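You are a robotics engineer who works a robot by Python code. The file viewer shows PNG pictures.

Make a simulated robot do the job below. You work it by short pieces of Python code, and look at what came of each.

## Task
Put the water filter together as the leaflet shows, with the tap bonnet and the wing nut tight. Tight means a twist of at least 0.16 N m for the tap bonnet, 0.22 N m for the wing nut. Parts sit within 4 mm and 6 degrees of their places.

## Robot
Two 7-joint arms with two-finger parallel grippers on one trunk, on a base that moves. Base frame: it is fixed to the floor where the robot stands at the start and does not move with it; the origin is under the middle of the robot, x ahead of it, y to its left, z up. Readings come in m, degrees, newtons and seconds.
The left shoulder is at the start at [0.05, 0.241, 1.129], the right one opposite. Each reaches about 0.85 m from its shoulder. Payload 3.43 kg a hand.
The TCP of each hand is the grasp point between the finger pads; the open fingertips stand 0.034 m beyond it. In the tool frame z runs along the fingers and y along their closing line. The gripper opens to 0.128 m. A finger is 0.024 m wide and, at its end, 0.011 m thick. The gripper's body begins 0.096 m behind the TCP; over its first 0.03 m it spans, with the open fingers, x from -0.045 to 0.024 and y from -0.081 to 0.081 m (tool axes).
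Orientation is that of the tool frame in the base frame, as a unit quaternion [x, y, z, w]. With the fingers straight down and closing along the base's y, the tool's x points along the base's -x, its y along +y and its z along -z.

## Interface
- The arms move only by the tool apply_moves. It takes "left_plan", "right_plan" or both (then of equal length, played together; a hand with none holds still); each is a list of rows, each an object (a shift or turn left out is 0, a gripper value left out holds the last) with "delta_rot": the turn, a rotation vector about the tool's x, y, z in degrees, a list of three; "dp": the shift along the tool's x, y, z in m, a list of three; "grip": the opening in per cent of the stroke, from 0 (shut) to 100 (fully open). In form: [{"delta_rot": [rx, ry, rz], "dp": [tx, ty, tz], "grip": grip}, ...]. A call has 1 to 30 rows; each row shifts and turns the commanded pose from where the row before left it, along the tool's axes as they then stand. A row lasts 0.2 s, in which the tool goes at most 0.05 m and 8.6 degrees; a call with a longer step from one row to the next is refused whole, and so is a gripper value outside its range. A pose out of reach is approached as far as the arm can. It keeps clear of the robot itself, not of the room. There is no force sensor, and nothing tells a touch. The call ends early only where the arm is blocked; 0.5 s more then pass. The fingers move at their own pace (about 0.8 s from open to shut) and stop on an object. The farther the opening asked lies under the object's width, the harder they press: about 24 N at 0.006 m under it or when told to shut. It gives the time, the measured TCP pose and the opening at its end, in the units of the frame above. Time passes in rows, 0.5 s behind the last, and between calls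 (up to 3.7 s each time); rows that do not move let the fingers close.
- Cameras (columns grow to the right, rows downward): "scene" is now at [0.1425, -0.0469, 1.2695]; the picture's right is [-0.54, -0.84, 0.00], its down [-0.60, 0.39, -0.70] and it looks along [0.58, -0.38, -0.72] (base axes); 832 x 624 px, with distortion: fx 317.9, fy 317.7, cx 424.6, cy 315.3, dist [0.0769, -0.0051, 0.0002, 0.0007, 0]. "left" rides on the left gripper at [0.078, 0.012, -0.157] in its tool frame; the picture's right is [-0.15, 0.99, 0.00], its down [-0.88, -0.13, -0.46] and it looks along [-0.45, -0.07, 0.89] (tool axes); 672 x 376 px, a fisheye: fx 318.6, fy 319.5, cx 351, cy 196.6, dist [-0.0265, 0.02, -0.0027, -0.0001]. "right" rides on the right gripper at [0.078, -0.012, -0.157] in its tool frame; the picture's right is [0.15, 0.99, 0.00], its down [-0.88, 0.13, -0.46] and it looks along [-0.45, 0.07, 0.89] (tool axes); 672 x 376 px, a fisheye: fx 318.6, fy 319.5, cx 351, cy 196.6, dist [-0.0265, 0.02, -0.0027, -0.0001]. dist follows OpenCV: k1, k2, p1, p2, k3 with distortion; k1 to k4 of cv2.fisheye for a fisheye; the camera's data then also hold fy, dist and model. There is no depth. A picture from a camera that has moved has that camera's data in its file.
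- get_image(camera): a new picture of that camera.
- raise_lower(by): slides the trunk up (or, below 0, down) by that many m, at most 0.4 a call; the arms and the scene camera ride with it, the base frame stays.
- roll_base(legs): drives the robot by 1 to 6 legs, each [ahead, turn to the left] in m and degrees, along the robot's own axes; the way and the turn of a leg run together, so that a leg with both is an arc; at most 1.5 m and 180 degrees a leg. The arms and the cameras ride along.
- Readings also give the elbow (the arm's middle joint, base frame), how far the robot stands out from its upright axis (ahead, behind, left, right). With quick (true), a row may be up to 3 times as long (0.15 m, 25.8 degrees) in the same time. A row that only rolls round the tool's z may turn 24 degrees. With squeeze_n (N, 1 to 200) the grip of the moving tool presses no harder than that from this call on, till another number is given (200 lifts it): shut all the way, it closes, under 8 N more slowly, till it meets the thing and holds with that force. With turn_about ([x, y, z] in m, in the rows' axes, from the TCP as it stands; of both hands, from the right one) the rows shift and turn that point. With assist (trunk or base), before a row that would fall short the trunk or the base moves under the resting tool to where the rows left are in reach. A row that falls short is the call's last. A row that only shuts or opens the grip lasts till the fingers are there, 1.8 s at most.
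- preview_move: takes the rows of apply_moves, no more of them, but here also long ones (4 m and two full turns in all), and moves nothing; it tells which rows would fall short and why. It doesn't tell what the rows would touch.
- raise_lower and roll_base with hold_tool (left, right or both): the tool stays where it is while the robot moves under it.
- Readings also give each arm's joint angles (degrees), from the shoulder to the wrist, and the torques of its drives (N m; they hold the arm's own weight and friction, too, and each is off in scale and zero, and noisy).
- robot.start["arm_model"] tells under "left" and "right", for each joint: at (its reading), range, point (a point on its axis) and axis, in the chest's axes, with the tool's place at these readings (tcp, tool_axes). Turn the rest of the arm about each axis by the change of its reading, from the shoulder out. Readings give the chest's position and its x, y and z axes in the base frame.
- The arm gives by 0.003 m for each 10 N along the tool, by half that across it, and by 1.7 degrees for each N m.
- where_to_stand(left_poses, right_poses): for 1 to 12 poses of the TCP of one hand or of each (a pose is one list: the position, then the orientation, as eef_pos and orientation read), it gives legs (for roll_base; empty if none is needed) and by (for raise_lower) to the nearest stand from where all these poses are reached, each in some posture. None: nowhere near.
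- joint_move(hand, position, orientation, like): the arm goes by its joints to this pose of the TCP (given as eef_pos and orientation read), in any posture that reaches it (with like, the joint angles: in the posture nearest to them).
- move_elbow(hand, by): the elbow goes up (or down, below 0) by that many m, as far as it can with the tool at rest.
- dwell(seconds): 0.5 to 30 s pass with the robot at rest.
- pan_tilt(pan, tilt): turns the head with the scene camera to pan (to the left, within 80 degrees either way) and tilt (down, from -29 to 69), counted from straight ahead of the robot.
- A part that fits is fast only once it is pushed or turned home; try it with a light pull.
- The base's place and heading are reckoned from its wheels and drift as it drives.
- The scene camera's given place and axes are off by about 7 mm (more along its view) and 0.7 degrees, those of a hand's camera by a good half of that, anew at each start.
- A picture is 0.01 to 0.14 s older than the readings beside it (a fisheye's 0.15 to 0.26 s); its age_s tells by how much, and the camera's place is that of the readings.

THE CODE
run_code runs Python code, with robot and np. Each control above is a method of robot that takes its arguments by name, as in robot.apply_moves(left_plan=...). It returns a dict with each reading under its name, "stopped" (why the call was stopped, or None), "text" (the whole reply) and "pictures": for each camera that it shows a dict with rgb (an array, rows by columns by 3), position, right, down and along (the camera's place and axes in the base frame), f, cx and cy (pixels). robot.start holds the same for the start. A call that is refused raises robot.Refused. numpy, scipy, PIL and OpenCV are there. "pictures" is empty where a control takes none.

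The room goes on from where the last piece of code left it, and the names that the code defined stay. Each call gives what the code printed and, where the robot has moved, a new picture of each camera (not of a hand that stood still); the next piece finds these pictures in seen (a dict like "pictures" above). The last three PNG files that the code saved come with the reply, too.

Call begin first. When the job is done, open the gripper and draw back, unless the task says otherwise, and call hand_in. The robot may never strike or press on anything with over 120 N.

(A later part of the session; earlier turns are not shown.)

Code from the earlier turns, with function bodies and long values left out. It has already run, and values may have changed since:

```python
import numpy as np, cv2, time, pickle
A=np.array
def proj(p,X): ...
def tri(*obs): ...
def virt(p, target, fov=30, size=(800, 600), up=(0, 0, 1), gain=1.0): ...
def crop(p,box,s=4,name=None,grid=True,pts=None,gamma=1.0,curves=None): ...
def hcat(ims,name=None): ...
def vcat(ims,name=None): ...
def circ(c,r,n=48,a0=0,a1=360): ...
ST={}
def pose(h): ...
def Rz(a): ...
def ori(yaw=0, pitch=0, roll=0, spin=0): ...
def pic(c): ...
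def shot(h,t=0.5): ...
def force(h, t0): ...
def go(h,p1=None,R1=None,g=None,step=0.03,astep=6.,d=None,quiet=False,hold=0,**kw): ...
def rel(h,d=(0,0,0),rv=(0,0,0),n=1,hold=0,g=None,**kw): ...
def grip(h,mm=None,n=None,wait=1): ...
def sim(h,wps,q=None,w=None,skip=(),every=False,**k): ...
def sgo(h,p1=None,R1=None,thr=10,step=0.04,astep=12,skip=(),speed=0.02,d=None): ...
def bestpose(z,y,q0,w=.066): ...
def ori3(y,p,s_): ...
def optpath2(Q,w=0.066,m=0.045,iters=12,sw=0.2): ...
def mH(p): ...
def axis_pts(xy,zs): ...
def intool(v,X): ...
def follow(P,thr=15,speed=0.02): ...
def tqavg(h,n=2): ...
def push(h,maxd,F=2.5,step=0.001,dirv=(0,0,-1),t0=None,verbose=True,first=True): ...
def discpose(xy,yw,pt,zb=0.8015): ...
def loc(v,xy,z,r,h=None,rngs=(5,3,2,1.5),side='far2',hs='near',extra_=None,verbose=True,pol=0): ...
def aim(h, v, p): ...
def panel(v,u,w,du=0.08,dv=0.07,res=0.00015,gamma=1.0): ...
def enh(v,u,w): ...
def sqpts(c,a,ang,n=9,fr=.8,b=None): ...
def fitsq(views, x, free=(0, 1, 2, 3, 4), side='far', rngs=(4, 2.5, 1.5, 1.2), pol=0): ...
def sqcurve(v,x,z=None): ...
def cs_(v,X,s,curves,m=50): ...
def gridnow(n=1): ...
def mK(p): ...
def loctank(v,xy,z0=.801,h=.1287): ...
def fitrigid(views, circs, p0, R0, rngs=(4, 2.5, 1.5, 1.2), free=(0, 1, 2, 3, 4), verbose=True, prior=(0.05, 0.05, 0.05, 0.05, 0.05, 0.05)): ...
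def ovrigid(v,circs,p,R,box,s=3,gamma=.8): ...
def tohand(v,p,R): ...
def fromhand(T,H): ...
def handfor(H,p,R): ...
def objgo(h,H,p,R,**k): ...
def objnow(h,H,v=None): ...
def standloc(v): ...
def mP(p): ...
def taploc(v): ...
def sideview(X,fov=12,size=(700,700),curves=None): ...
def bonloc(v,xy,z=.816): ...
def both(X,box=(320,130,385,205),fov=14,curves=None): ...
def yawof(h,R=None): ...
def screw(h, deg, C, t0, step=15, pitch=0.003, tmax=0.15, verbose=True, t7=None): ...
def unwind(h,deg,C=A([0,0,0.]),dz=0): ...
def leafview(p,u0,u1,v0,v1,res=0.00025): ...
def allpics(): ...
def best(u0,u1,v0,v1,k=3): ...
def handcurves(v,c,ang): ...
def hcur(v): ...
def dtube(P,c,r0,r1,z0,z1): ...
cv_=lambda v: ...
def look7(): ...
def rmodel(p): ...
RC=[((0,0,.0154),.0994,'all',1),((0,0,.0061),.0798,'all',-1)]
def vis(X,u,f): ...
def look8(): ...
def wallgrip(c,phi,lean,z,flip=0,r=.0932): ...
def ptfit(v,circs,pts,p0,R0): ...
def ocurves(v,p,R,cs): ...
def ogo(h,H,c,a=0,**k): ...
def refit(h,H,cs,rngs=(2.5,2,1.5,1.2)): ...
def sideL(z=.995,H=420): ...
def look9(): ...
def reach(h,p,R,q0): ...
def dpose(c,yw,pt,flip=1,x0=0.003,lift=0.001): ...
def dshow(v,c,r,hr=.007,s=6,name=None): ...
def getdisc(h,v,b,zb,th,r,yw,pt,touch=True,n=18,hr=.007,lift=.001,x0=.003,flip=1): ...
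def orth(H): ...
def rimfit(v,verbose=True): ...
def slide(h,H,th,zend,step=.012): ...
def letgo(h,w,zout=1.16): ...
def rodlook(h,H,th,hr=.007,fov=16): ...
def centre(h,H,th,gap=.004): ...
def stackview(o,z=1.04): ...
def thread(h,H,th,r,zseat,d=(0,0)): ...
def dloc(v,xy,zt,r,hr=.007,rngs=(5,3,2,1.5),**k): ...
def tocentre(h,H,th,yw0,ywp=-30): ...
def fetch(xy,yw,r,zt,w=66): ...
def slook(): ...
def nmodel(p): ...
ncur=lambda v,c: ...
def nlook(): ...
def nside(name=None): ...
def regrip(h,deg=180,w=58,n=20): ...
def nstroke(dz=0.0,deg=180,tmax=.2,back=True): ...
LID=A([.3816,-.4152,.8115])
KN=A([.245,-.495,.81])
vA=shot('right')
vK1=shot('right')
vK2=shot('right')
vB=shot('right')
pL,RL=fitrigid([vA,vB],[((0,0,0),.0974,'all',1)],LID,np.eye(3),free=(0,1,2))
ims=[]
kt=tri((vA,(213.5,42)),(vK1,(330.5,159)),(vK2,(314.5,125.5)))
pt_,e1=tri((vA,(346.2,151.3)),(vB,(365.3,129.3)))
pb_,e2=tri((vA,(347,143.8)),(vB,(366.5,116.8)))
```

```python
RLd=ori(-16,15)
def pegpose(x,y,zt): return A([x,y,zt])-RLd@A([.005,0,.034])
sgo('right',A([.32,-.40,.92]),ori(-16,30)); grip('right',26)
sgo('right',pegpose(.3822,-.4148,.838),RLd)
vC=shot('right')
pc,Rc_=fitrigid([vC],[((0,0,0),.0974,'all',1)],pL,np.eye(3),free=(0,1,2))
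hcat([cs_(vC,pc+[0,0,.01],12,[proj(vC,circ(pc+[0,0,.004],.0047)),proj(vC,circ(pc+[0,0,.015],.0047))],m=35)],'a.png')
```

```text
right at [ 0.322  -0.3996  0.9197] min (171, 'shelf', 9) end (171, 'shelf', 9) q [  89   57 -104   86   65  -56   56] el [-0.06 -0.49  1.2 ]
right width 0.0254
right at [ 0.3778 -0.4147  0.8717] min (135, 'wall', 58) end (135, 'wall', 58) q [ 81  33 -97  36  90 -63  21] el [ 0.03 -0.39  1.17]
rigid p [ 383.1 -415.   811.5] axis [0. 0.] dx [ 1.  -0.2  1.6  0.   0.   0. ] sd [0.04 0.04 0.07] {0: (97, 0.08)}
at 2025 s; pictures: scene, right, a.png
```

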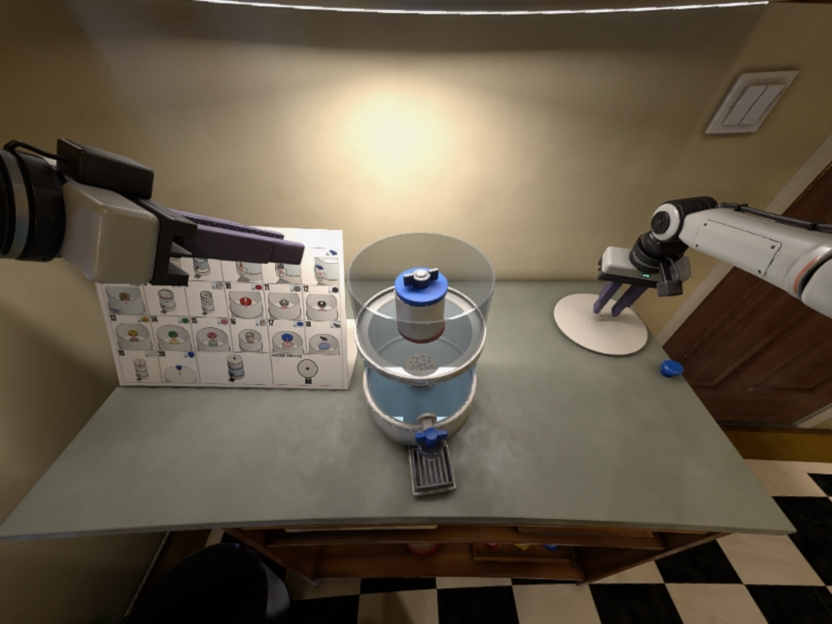

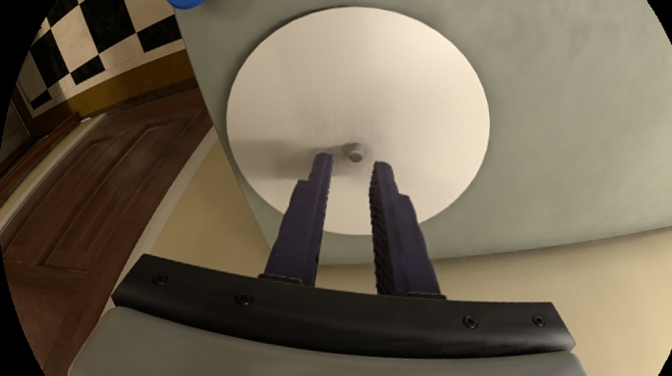

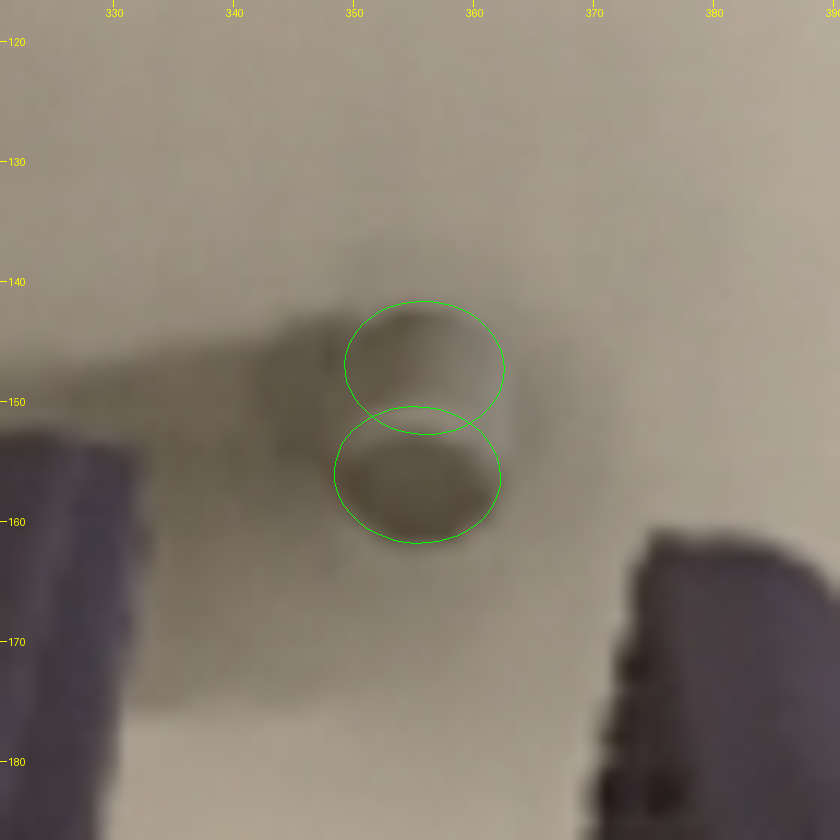

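```python
e=pc-(vC['tcp'][0]+vC['tcp'][1]@A([.005,0,.034])); print('offset',(e*1000).round(1))
go('right',d=(e[0],e[1],0.0)); go('right',d=(0,0,-.013),step=.008)
v=shot('right'); p2,_=fitrigid([v],[((0,0,0),.0974,'all',1)],pc,np.eye(3),free=(0,1,2))
e=p2-(v['tcp'][0]+v['tcp'][1]@A([.005,0,.034])); print('offset',(e*1000).round(1))
rel('right',(e[0],e[1],-.001),free=False)
r=push('right',.010,F=2.5,step=.001); print(r)
v=shot('right'); p2,R2=fitrigid([v],[((0,0,0),.0974,'all',1)],pc,np.eye(3))
e=p2-(v['tcp'][0]+v['tcp'][1]@A([.005,0,.034])); print('offset',(e*1000).round(1))
hcat([cs_(v,p2+[0,0,.01],12,[proj(v,circ(p2+[0,0,.004],.0047)),proj(v,circ(p2+[0,0,.015],.0047))],m=35)],'a.png')
```

```text
offset [  0.4   1.5 -26.3]
right at [ 0.3771 -0.4119  0.871 ] err [-1.5  0.6 -1. ] [-0.1 -0.1 -0.1] w 0.0254 q [ 81  33 -97  36  90 -63  21]
right at [ 0.3782 -0.4143  0.8582] err [-0.4 -1.8 -0.8] [-0.1  0.  -0.1] w 0.0254 q [ 80  32 -97  34  90 -62  20]
rigid p [ 383.4 -413.6  811.2] axis [0. 0.] dx [ 0.3  1.4 -0.3  0.   0.   0. ] sd [0.04 0.04 0.07] {0: (96, 0.1)}
offset [ -0.3   0.  -13.3]
push False 853.8:854.3/[-0.2  0.   0.4] 852.8:851.6/[ 0.4  0.3 -0.3] 851.8:851.7/[-0.2  0.1  0.5] 850.8:851.6/[ 0.3  0.3 -0.5] 849.8:850.4/[ 0.3  0.1 -0.9] 848.8:850.2/[-0.1  0.5 -1.1] 847.8:850.3/[-1.2  0.5 -2.4]
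False
rigid p [ 383.  -415.   810.4] axis [ 0.09 -0.13] dx [-0.1 -0.  -1.1  0.1  0.1  0. ] sd [0.04 0.05 0.07 0.07 0.07] {0: (97, 0.08)}
offset [-0.8 -0.6 -4.3]
at 2034 s; pictures: scene, right, a.png
```

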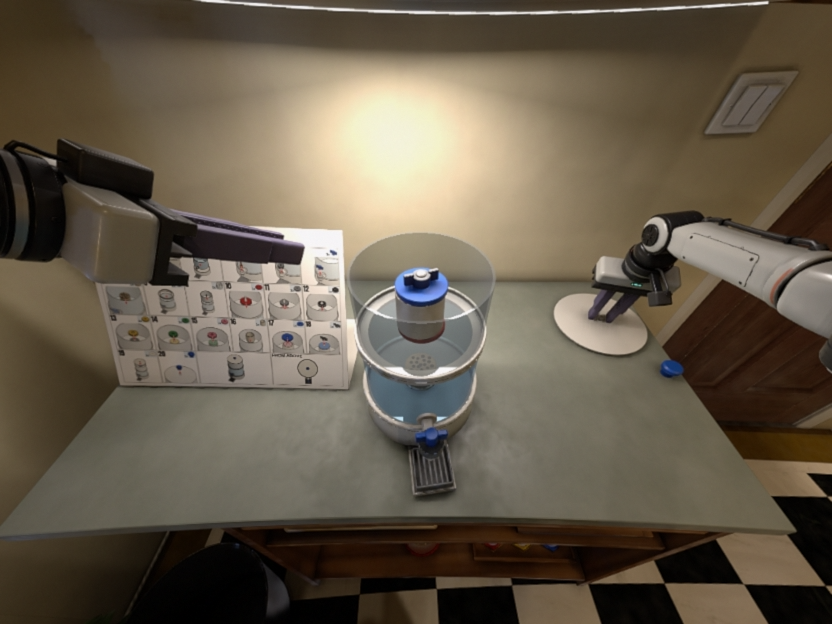

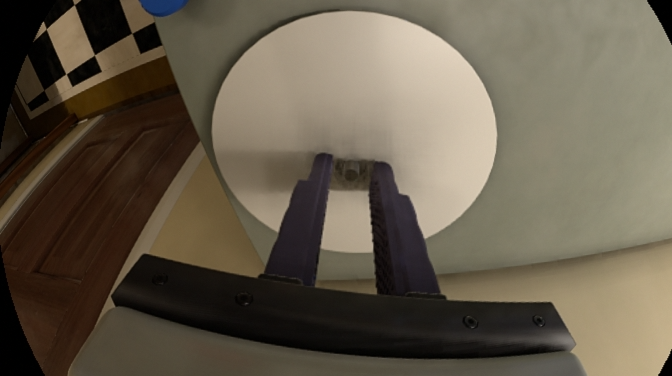

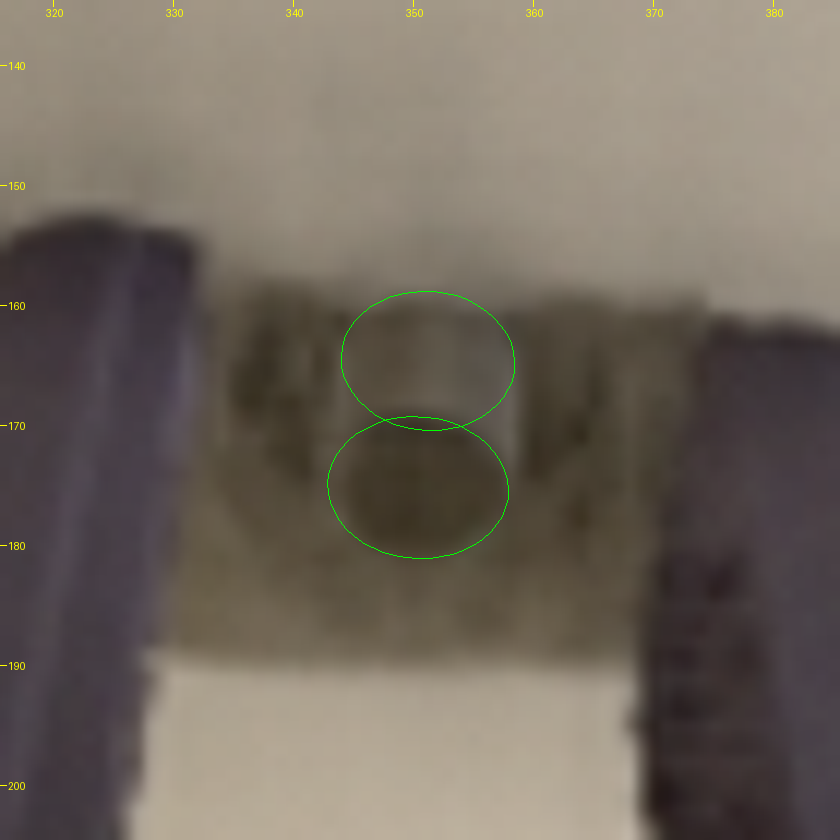

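```python
rel('right',(-.0003,-.0003,.0028),free=False); print(pose('right')[0])
t0=tqavg('right'); grip('right',0,n=200); print(force('right',t0).round(1),pose('right')[0])
CL=[((0,0,0),.0974,'all',1)]
v=shot('right'); p2,R2=fitrigid([v],CL,p2,np.eye(3)); HL=tohand(v,p2,R2); print(HL[0])
go('right',d=(0,0,.02),step=.005)
v,pp,Rr,HL=refit('right',HL,CL); print(force('right',t0).round(1))
```

```text
[ 0.3779 -0.4137  0.8497]
right width 0.0092
[-0.1 -0.8  0.3] [ 0.3779 -0.4134  0.8497]
rigid p [ 383.4 -415.6  811.5] axis [0.06 0.01] dx [ 0.5 -0.6  1.1 -0.   0.1  0. ] sd [0.04 0.05 0.07 0.06 0.08] {0: (97, 0.08)}
[0.0063 0.     0.0382]
right at [ 0.3776 -0.4114  0.8708] err [-0.3  1.9  0.2] [-0.  -0.1 -0.1] w 0.0092 q [ 81  33 -96  36  89 -63  21]
rigid p [ 384.7 -413.6  832.7] axis [-0.01 -0.1 ] dx [-0.   0.  -0.1  0.  -0.1  0. ] sd [0.04 0.05 0.08 0.06 0.08] {0: (97, 0.1)}
creep mm [0.1 0.  0.1] deg 0.0 w 0.0092
[ 0.  -0.4  2.1]
at 2038 s; pictures: scene, right
```

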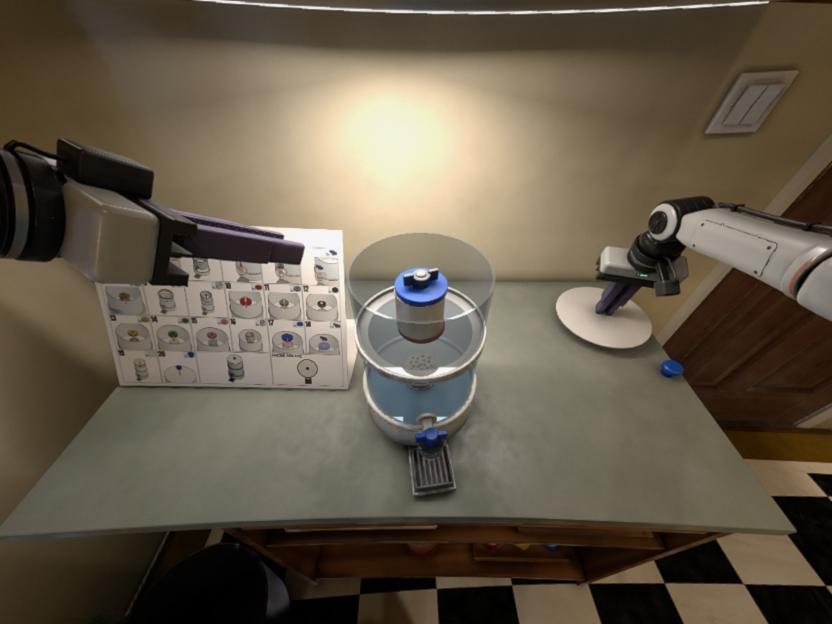

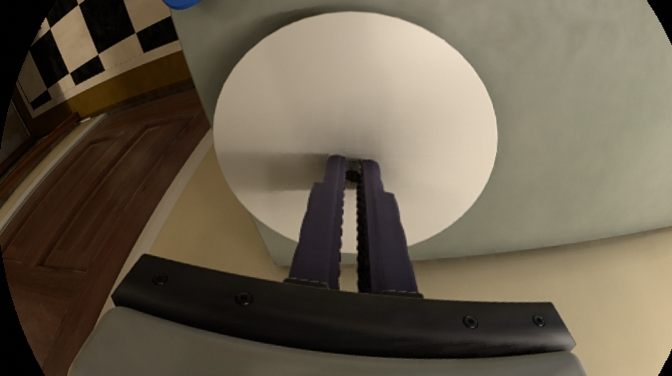

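```python
go('left',A([.13,.185,1.15]),ori(-74,50)); grip('left',128); sgo('left',A([.135,.175,1.072]),ori(-74,50))
Ws=[handfor(HL,A([.30,-.36,.86]),Rz(0)),handfor(HL,A([.20,-.28,.88]),Rz(15)),handfor(HL,A([.188,-.24,1.135]),Rz(30)),handfor(HL,A([.188,.002,1.135]),Rz(30)),handfor(HL,A([.188,.002,1.106]),Rz(30))]
sim('right',Ws,w=.009)
for p,R in Ws[:2]: sgo('right',p,R,speed=.015)
v,pp,Rr,HL=refit('right',HL,CL)
```

```text
left at [0.13   0.1837 1.1503] err [-0.  -1.3  0.3] [ 0.1 -0.1  0.1] w 0.0238 q [ 88  76 -70 117 124 -63 -34]
left width 0.1279
left at [0.1353 0.1752 1.0717] min (67, 'tank', 58) end (67, 'tank', 58) q [ 81  76 -77 119 119 -53 -40] el [-0.15  0.54  1.2 ]
sim [ 0.296 -0.359  0.899] min (150, 'wall', 58) end (161, 'shelf', 9) err 0 [  87.   50. -101.   79.   79.  -66.   49.] el [-0.03 -0.47  1.2 ]
sim [ 0.196 -0.28   0.919] min (113, 'ring', 37) end (113, 'ring', 37) err 0 [  90.   59. -102.  110.   73.  -70.   56.] el [-0.06 -0.5   1.21]
sim [ 0.184 -0.241  1.174] min (100, 'shelf', 41) end (100, 'shelf', 41) err 0 [115.  52. -87. 103. 101. -97.  38.] el [-0.06 -0.47  1.3 ]
sim [0.184 0.001 1.174] min (37, 'tank', 53) end (41, 'rod', 53) err 0 [116.  14. -87.  87. 101. -92.  60.] el [ 0.03 -0.29  1.34]
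sim [0.184 0.001 1.145] min (12, 'rod', 53) end (12, 'rod', 53) err 0 [113.  14. -89.  90.  99. -90.  62.] el [ 0.04 -0.3   1.33]
right at [ 0.2956 -0.3602  0.8991] min (160, 'shelf', 9) end (160, 'shelf', 9) q [  87   50 -101   79   79  -66   49] el [-0.03 -0.47  1.2 ]
right at [ 0.1945 -0.2828  0.9188] min (114, 'ring', 37) end (114, 'ring', 37) q [  91   59 -103  110   74  -70   55] el [-0.07 -0.5   1.2 ]
rigid p [ 199.3 -283.4  879.5] axis [0.13 0.22] dx [ 0.2  0.1 -0.2 -0.1 -0.2  0. ] sd [0.04 0.05 0.08 0.06 0.08] {0: (97, 0.07)}
creep mm [-0.1  0.1  0.2] deg 0.33 w 0.0092
at 2051 s; pictures: scene, right, left
```

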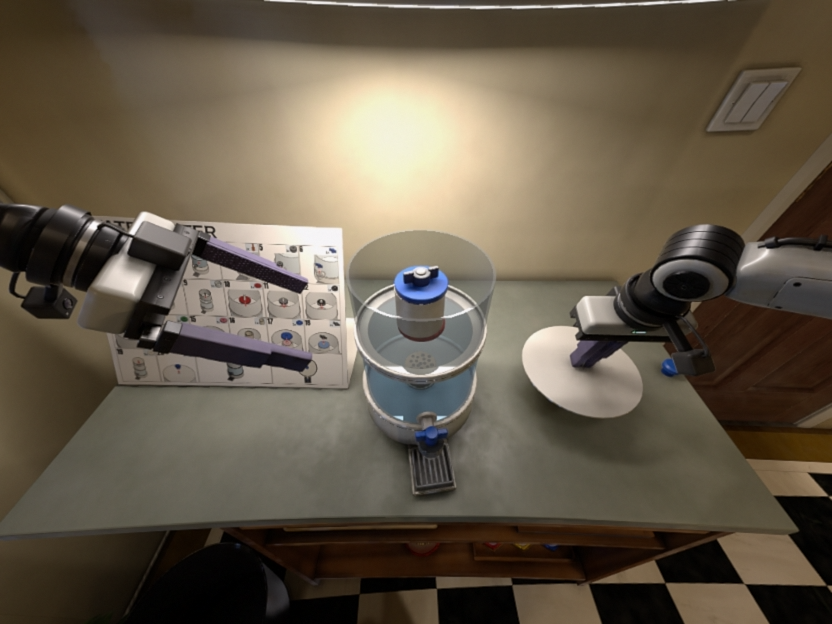

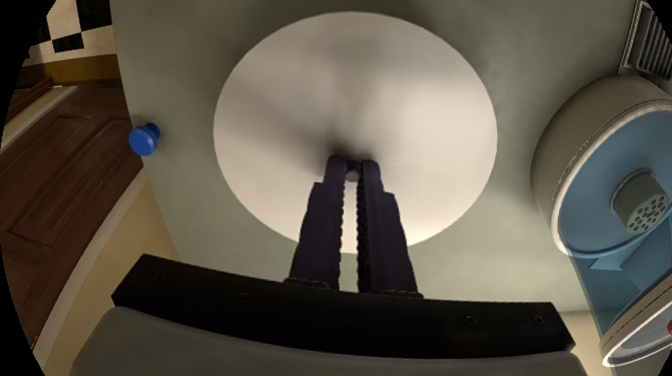

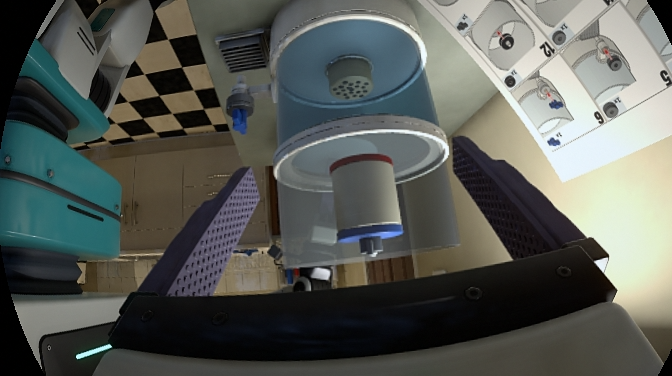

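```python
sgo('right',*handfor(HL,A([.19,-.26,1.00]),Rz(25)),speed=.02)
sgo('right',*handfor(HL,A([.188,-.24,1.135]),Rz(30)),speed=.02)
v,pp,Rr,HL=refit('right',HL,CL); v1=v
p1=rimfit(v)
vl=pic('left'); q=virt(vl,A([.188,-.0,1.11]),32,(1400,400)); crop(q,(0,0,1400,400),1,gamma=.7).save('a.png')
```

```text
right at [ 0.1854 -0.2615  1.0382] min (107, 'tank', 37) end (109, 'tank', 37) q [103  60 -94 112  88 -83  44] el [-0.07 -0.5   1.25]
right at [ 0.1844 -0.2408  1.1741] min (99, 'shelf', 41) end (99, 'shelf', 41) q [116  52 -87 101 102 -98  38] el [-0.05 -0.47  1.29]
rigid p [ 190.7 -241.  1134.2] axis [ 0.04 -0.  ] dx [ 0.4  0.6 -0.3 -0.1  0.1  0. ] sd [0.04 0.06 0.09 0.07 0.09] {0: (96, 0.12)}
creep mm [-0.4  0.5  0.5] deg 1.22 w 0.0092
rigid p [ 187.9    0.6 1102.3] axis [0. 0.] dx [-2.1  0.6 -0.2  0.   0.   0. ] sd [0.08 0.15 0.13] {0: (98, 0.24), 1: (99, 0.29)}
at 2058 s; pictures: scene, right, a.png
```

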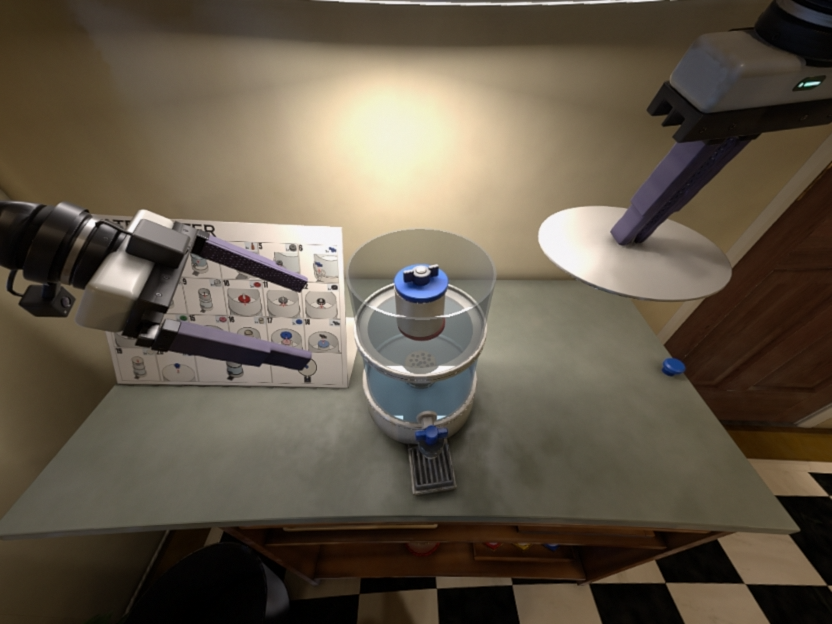

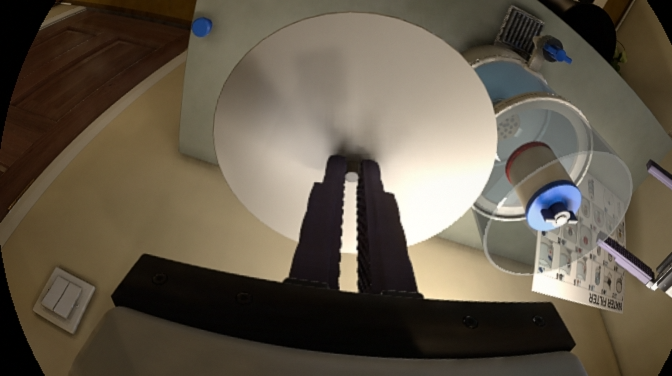

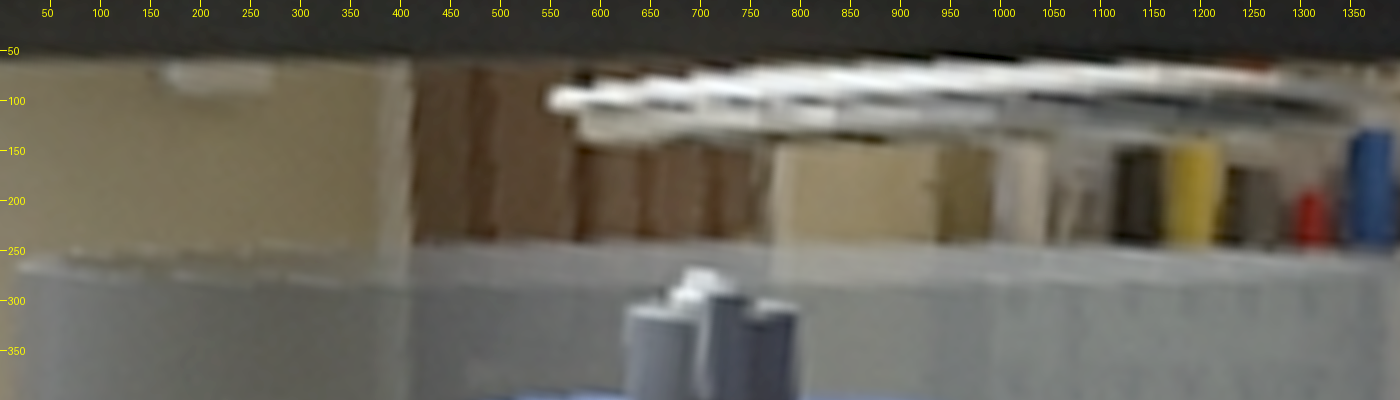

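```python
HL=(HL[0],orth(HL[1]))
RC=A([.1872,.0015,1.1025])
sgo('right',*handfor(HL,A([RC[0],-.10,1.135]),Rz(30)),speed=.015)
v,pp,Rr,HL=refit('right',HL,CL); HL=(HL[0],orth(HL[1])); p1b=rimfit(v)
sgo('right',*handfor(HL,A([RC[0],RC[1],1.135]),Rz(30)),speed=.015)
sgo('right',*handfor(HL,A([RC[0],RC[1],1.123]),Rz(30)),speed=.008)
v,pp,Rr,HL=refit('right',HL,CL); HL=(HL[0],orth(HL[1]))
def lidview(name='a.png'):
    vl=pic('left'); vs=pic('scene')
    q=virt(vl,A([RC[0],RC[1],1.108]),36,(1600,300)); a=crop(q,(0,0,1600,300),1,gamma=.7)
    q=virt(vs,A([RC[0],RC[1],1.10]),24,(1000,750)); b=crop(q,(0,0,1000,750),1,gamma=.8)
    vcat([a,b],name); return vl,vs
vl,vs=lidview()
```

```text
Traceback (most recent call last):
  File "code253", line 1, in <module>
    HL=(HL[0],orth(HL[1]))
              ~~~~^^^^^^^
ValueError: Expected `matrix` to have shape (3, 3) or (N, 3, 3), got (3,)
at 2058 s; pictures: none, as the robot has not moved
```

```python
HL=orth(HL); print(HL)
RC=A([.1872,.0015,1.1025])
sgo('right',*handfor(HL,A([RC[0],-.10,1.135]),Rz(30)),speed=.015)
v,pp,Rr,HL=refit('right',HL,CL); HL=orth(HL); p1b=rimfit(v)
sgo('right',*handfor(HL,A([RC[0],RC[1],1.135]),Rz(30)),speed=.015)
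sgo('right',*handfor(HL,A([RC[0],RC[1],1.123]),Rz(30)),speed=.008)
v,pp,Rr,HL=refit('right',HL,CL); HL=orth(HL)
def lidview(name='a.png'):
    vl=pic('left'); vs=pic('scene')
    q=virt(vl,A([RC[0],RC[1],1.108]),36,(1600,300)); a=crop(q,(0,0,1600,300),1,gamma=.7)
    q=virt(vs,A([RC[0],RC[1],1.10]),24,(1000,750)); b=crop(q,(0,0,1000,750),1,gamma=.8)
    vcat([a,b],name); return vl,vs
vl,vs=lidview()
```

```text
(array([0.0059, 0.0006, 0.039 ]), array([[-0.9277,  0.268 , -0.2599],
       [ 0.2773,  0.9608,  0.0009],
       [ 0.2499, -0.0712, -0.9656]]))
right at [ 0.1833 -0.1012  1.1751] min (38, 'tank', 58) end (38, 'tank', 58) q [116  31 -87  97 102 -94  54] el [ 0.01 -0.38  1.33]
rigid p [ 188.8 -100.2 1135.2] axis [0.   0.07] dx [ 0.1 -0.3  0.3  0.1 -0.1  0. ] sd [0.04 0.05 0.09 0.07 0.09] {0: (95, 0.09)}
creep mm [-0.1 -0.3 -0.3] deg 0.61 w 0.0092
rigid p [ 188.    1. 1101.] axis [0. 0.] dx [-2.   1.  -1.5  0.   0.   0. ] sd [0.08 0.31 0.28] {0: (54, 0.32), 1: (59, 0.24)}
right at [ 0.1869 -0.0002  1.1739] min (40, 'tank', 53) end (41, 'rod', 53) q [116  14 -88  86 102 -92  60] el [ 0.03 -0.29  1.34]
right at [ 0.1826 -0.0016  1.1622] min (29, 'rod', 53) end (29, 'rod', 53) q [115  14 -88  88 101 -91  61] el [ 0.03 -0.3   1.34]
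rigid p [ 187.9   -1.  1121.3] axis [0.03 0.11] dx [-0.  -0.3  0.4 -0.1  0.1  0. ] sd [0.04 0.06 0.08 0.08 0.09] {0: (97, 0.15)}
creep mm [-0.  -0.2 -0.4] deg 0.21 w 0.0092
at 2067 s; pictures: scene, right, a.png
```

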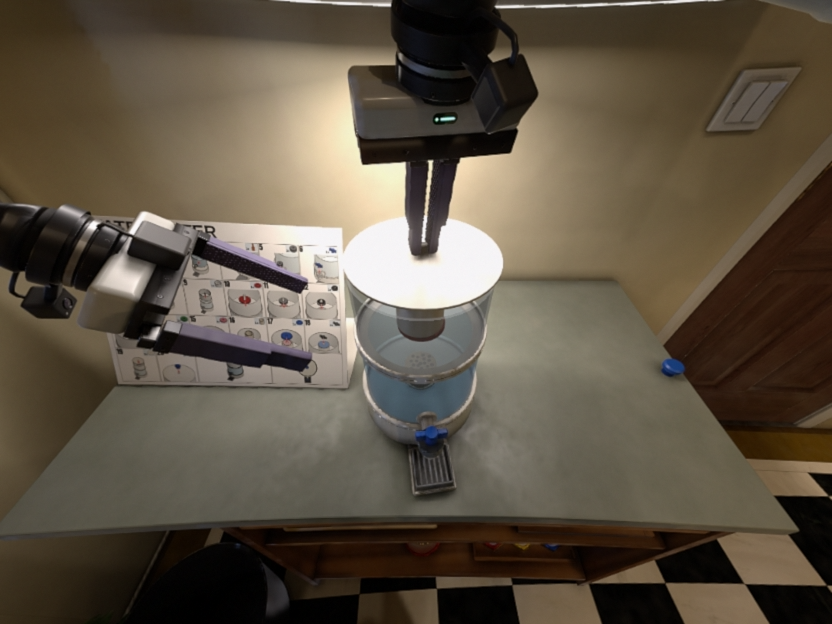

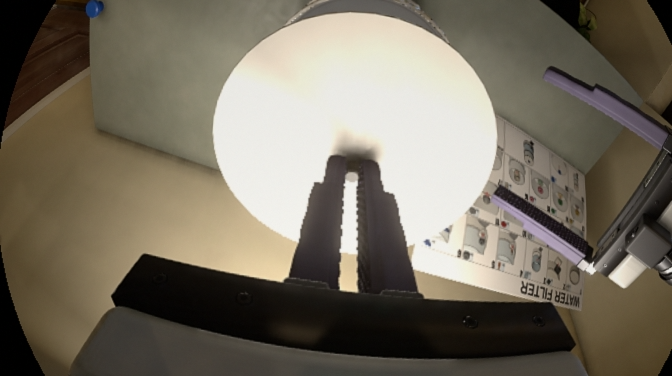

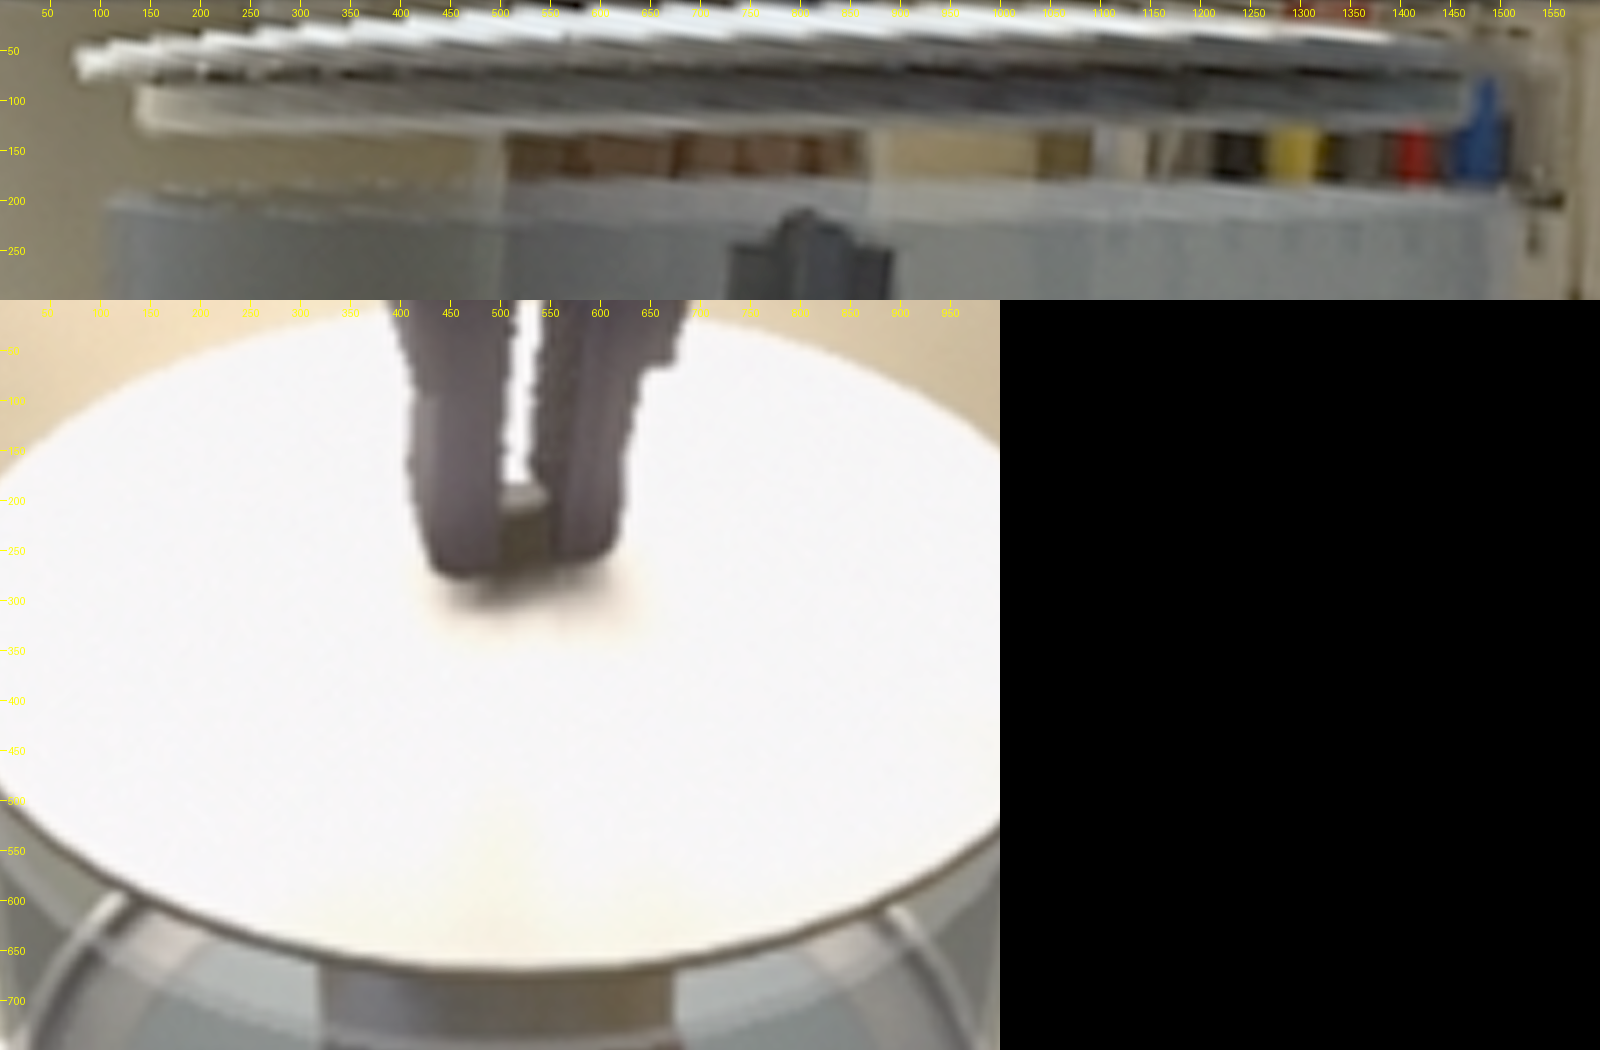

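```python
def lidoff(name='a.png',show=True):
    v,pp,Rr=objnow('right',HL); vs=pic('scene'); vl=pic('left')
    ps,_=fitrigid([vs],CL,pp,Rr,free=(0,1,2),verbose=False)
    d=ps-pp
    c0=A([RC[0],RC[1],1.1025])+d
    pr_,_=fitrigid([vs],[((0,0,0),.0947,'near',1),((0,0,0),.0917,'near',-1)],c0,np.eye(3),free=(0,1),rngs=(3,2,1.5),verbose=False)
    print('lid',(pp*1000).round(1),'scene lid',(ps*1000).round(1),'scene rim',(pr_*1000).round(1),'rim-lid',((pr_-ps)*1000).round(1))
    if show:
        q=virt(vl,A([RC[0],RC[1],1.108]),36,(1600,300)); a=crop(q,(0,0,1600,300),1,gamma=.7)
        b=crop(vs,(335,210,515,335),8,curves=[proj(vs,circ(ps,.0974)),proj(vs,circ(pr_,.0947))],gamma=1.0)
        vcat([a,b],name)
    return pp,ps,pr_
pp,ps,pr_=lidoff()
```

```text
lid [ 187.9   -0.9 1121.4] scene lid [ 186.9   -1.  1122.9] scene rim [ 185.4    1.  1104. ] rim-lid [ -1.5   2.1 -18.9]
at 2067 s; pictures: scene, a.png
```

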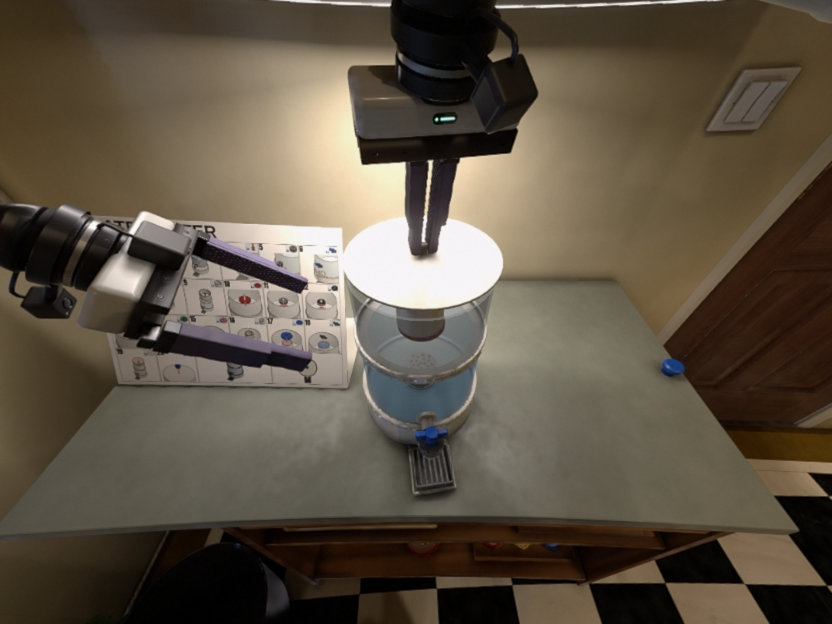

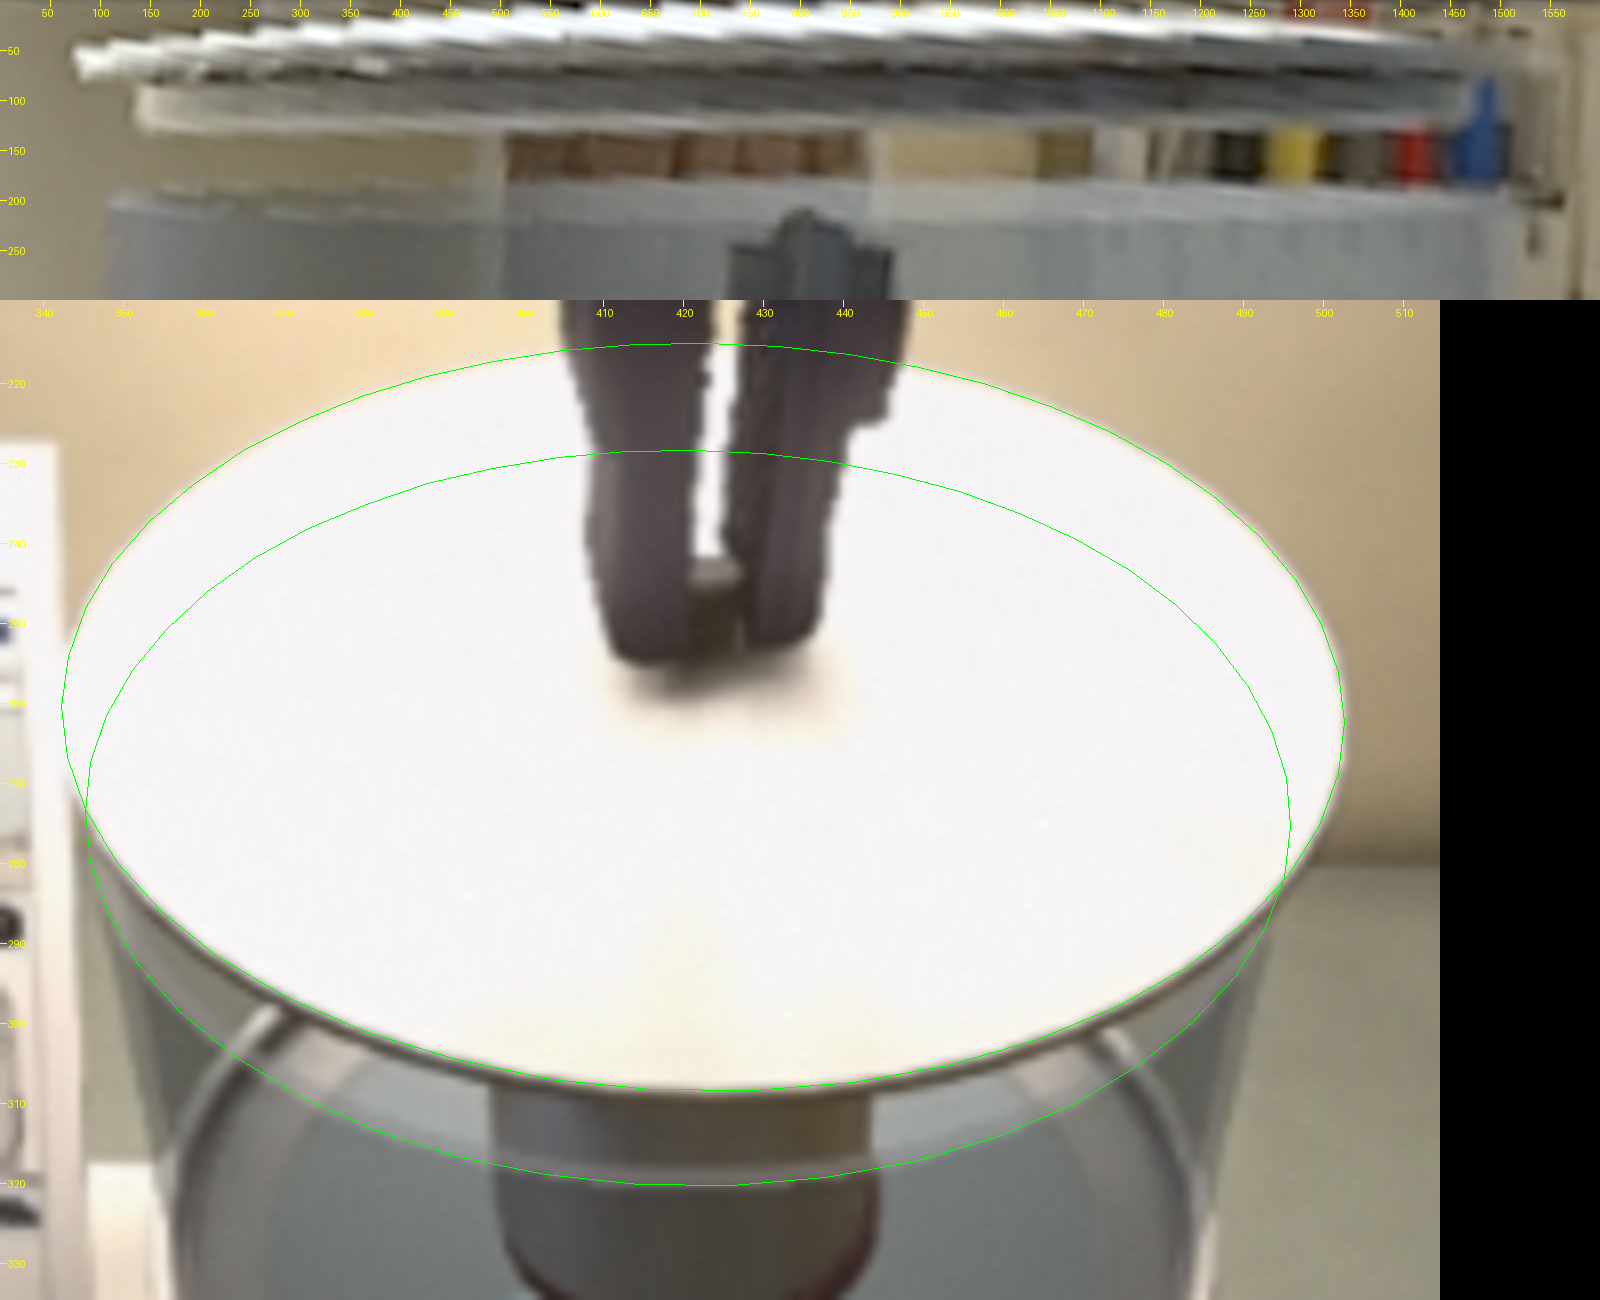

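```python
rel('right',(-.0015,.0021,-.005),n=2,hold=1,free=False)
pp,ps,pr_=lidoff()
```

```text
lid [ 185.8    0.7 1117.3] scene lid [ 183.8    1.9 1118.4] scene rim [ 185.6    1.3 1103.6] rim-lid [  1.8  -0.7 -14.8]
at 2068 s; pictures: scene, right, a.png
```

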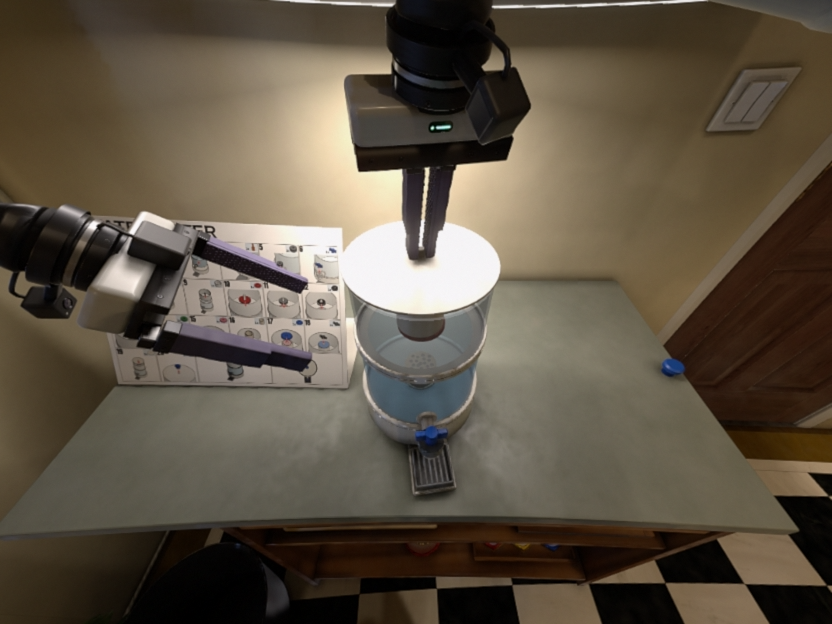

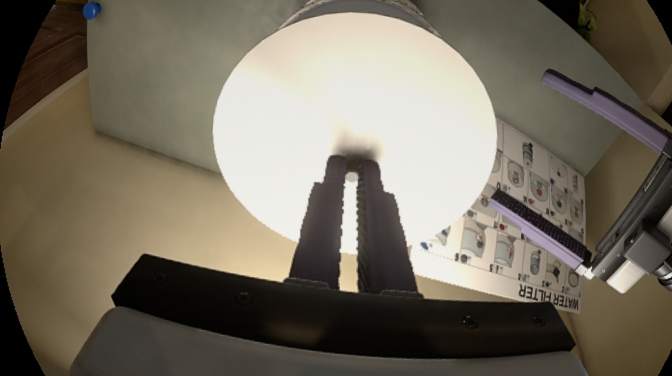

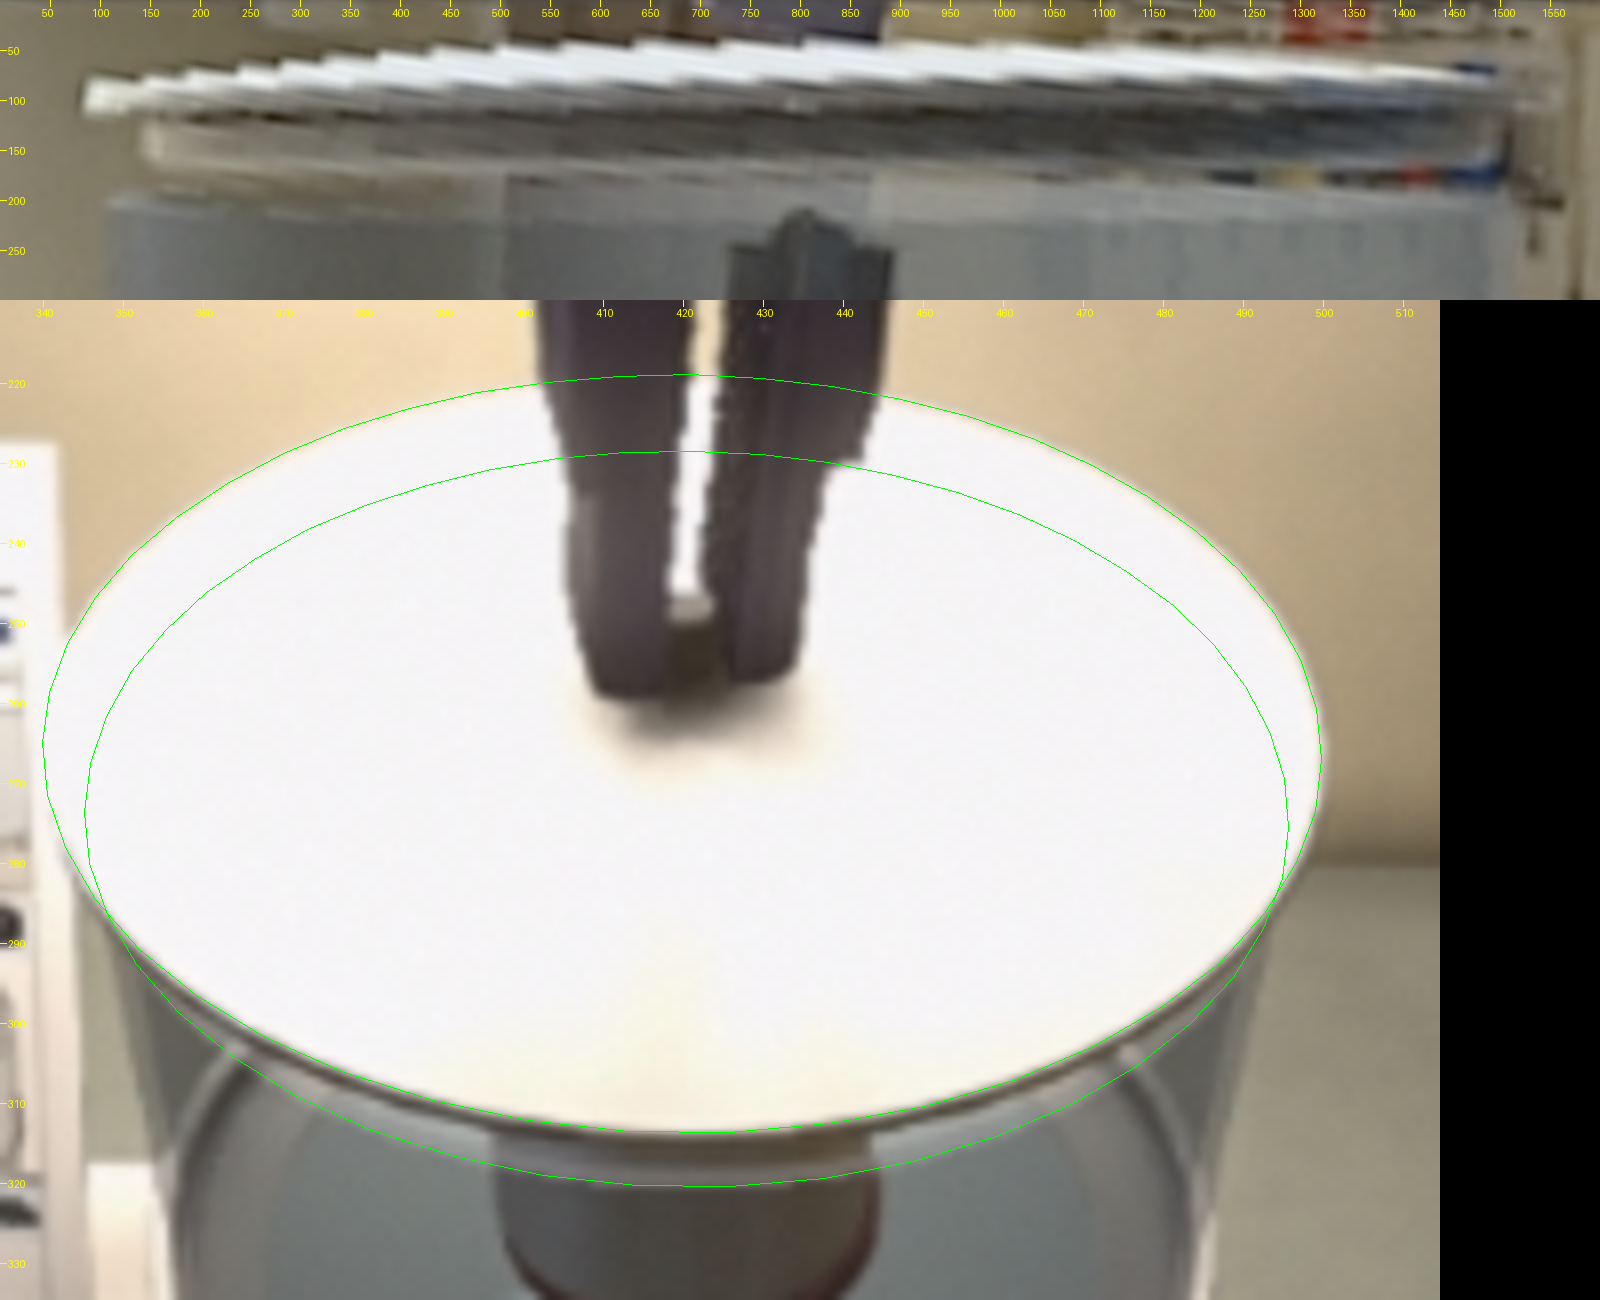

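```python
rel('right',(.0002,-.0004,-.001),free=False)
r=push('right',.0135,F=2.5,step=.001); print(r)
v,pp,Rr,H2=refit('right',HL,CL)
pp,ps,pr_=lidoff()
```

```text
push True 1153.9:1153.7/[ 0.1  0.2 -0.4] 1152.9:1150.3/[-0.2 -0.  -0.3] 1151.9:1149.9/[ 0.1  0.  -1.3] 1150.9:1150.8/[-0.3  0.3 -1.4] 1149.9:1150.4/[-1.6 -0.  -2.7]
True
rigid p [ 185.2    1.3 1111.5] axis [ 1.37 -0.39] dx [-0.3  0.1 -0.1  0.1  1.5  0. ] sd [0.04 0.06 0.08 0.07 0.08] {0: (96, 0.11)}
creep mm [0.3 0.1 0. ] deg 1.43 w 0.0092
lid [ 185.5    1.2 1111.6] scene lid [ 186.7    1.5 1108.8] scene rim [ 187.9    3.7 1099.7] rim-lid [ 1.1  2.1 -9.1]
at 2074 s; pictures: scene, right, a.png
```

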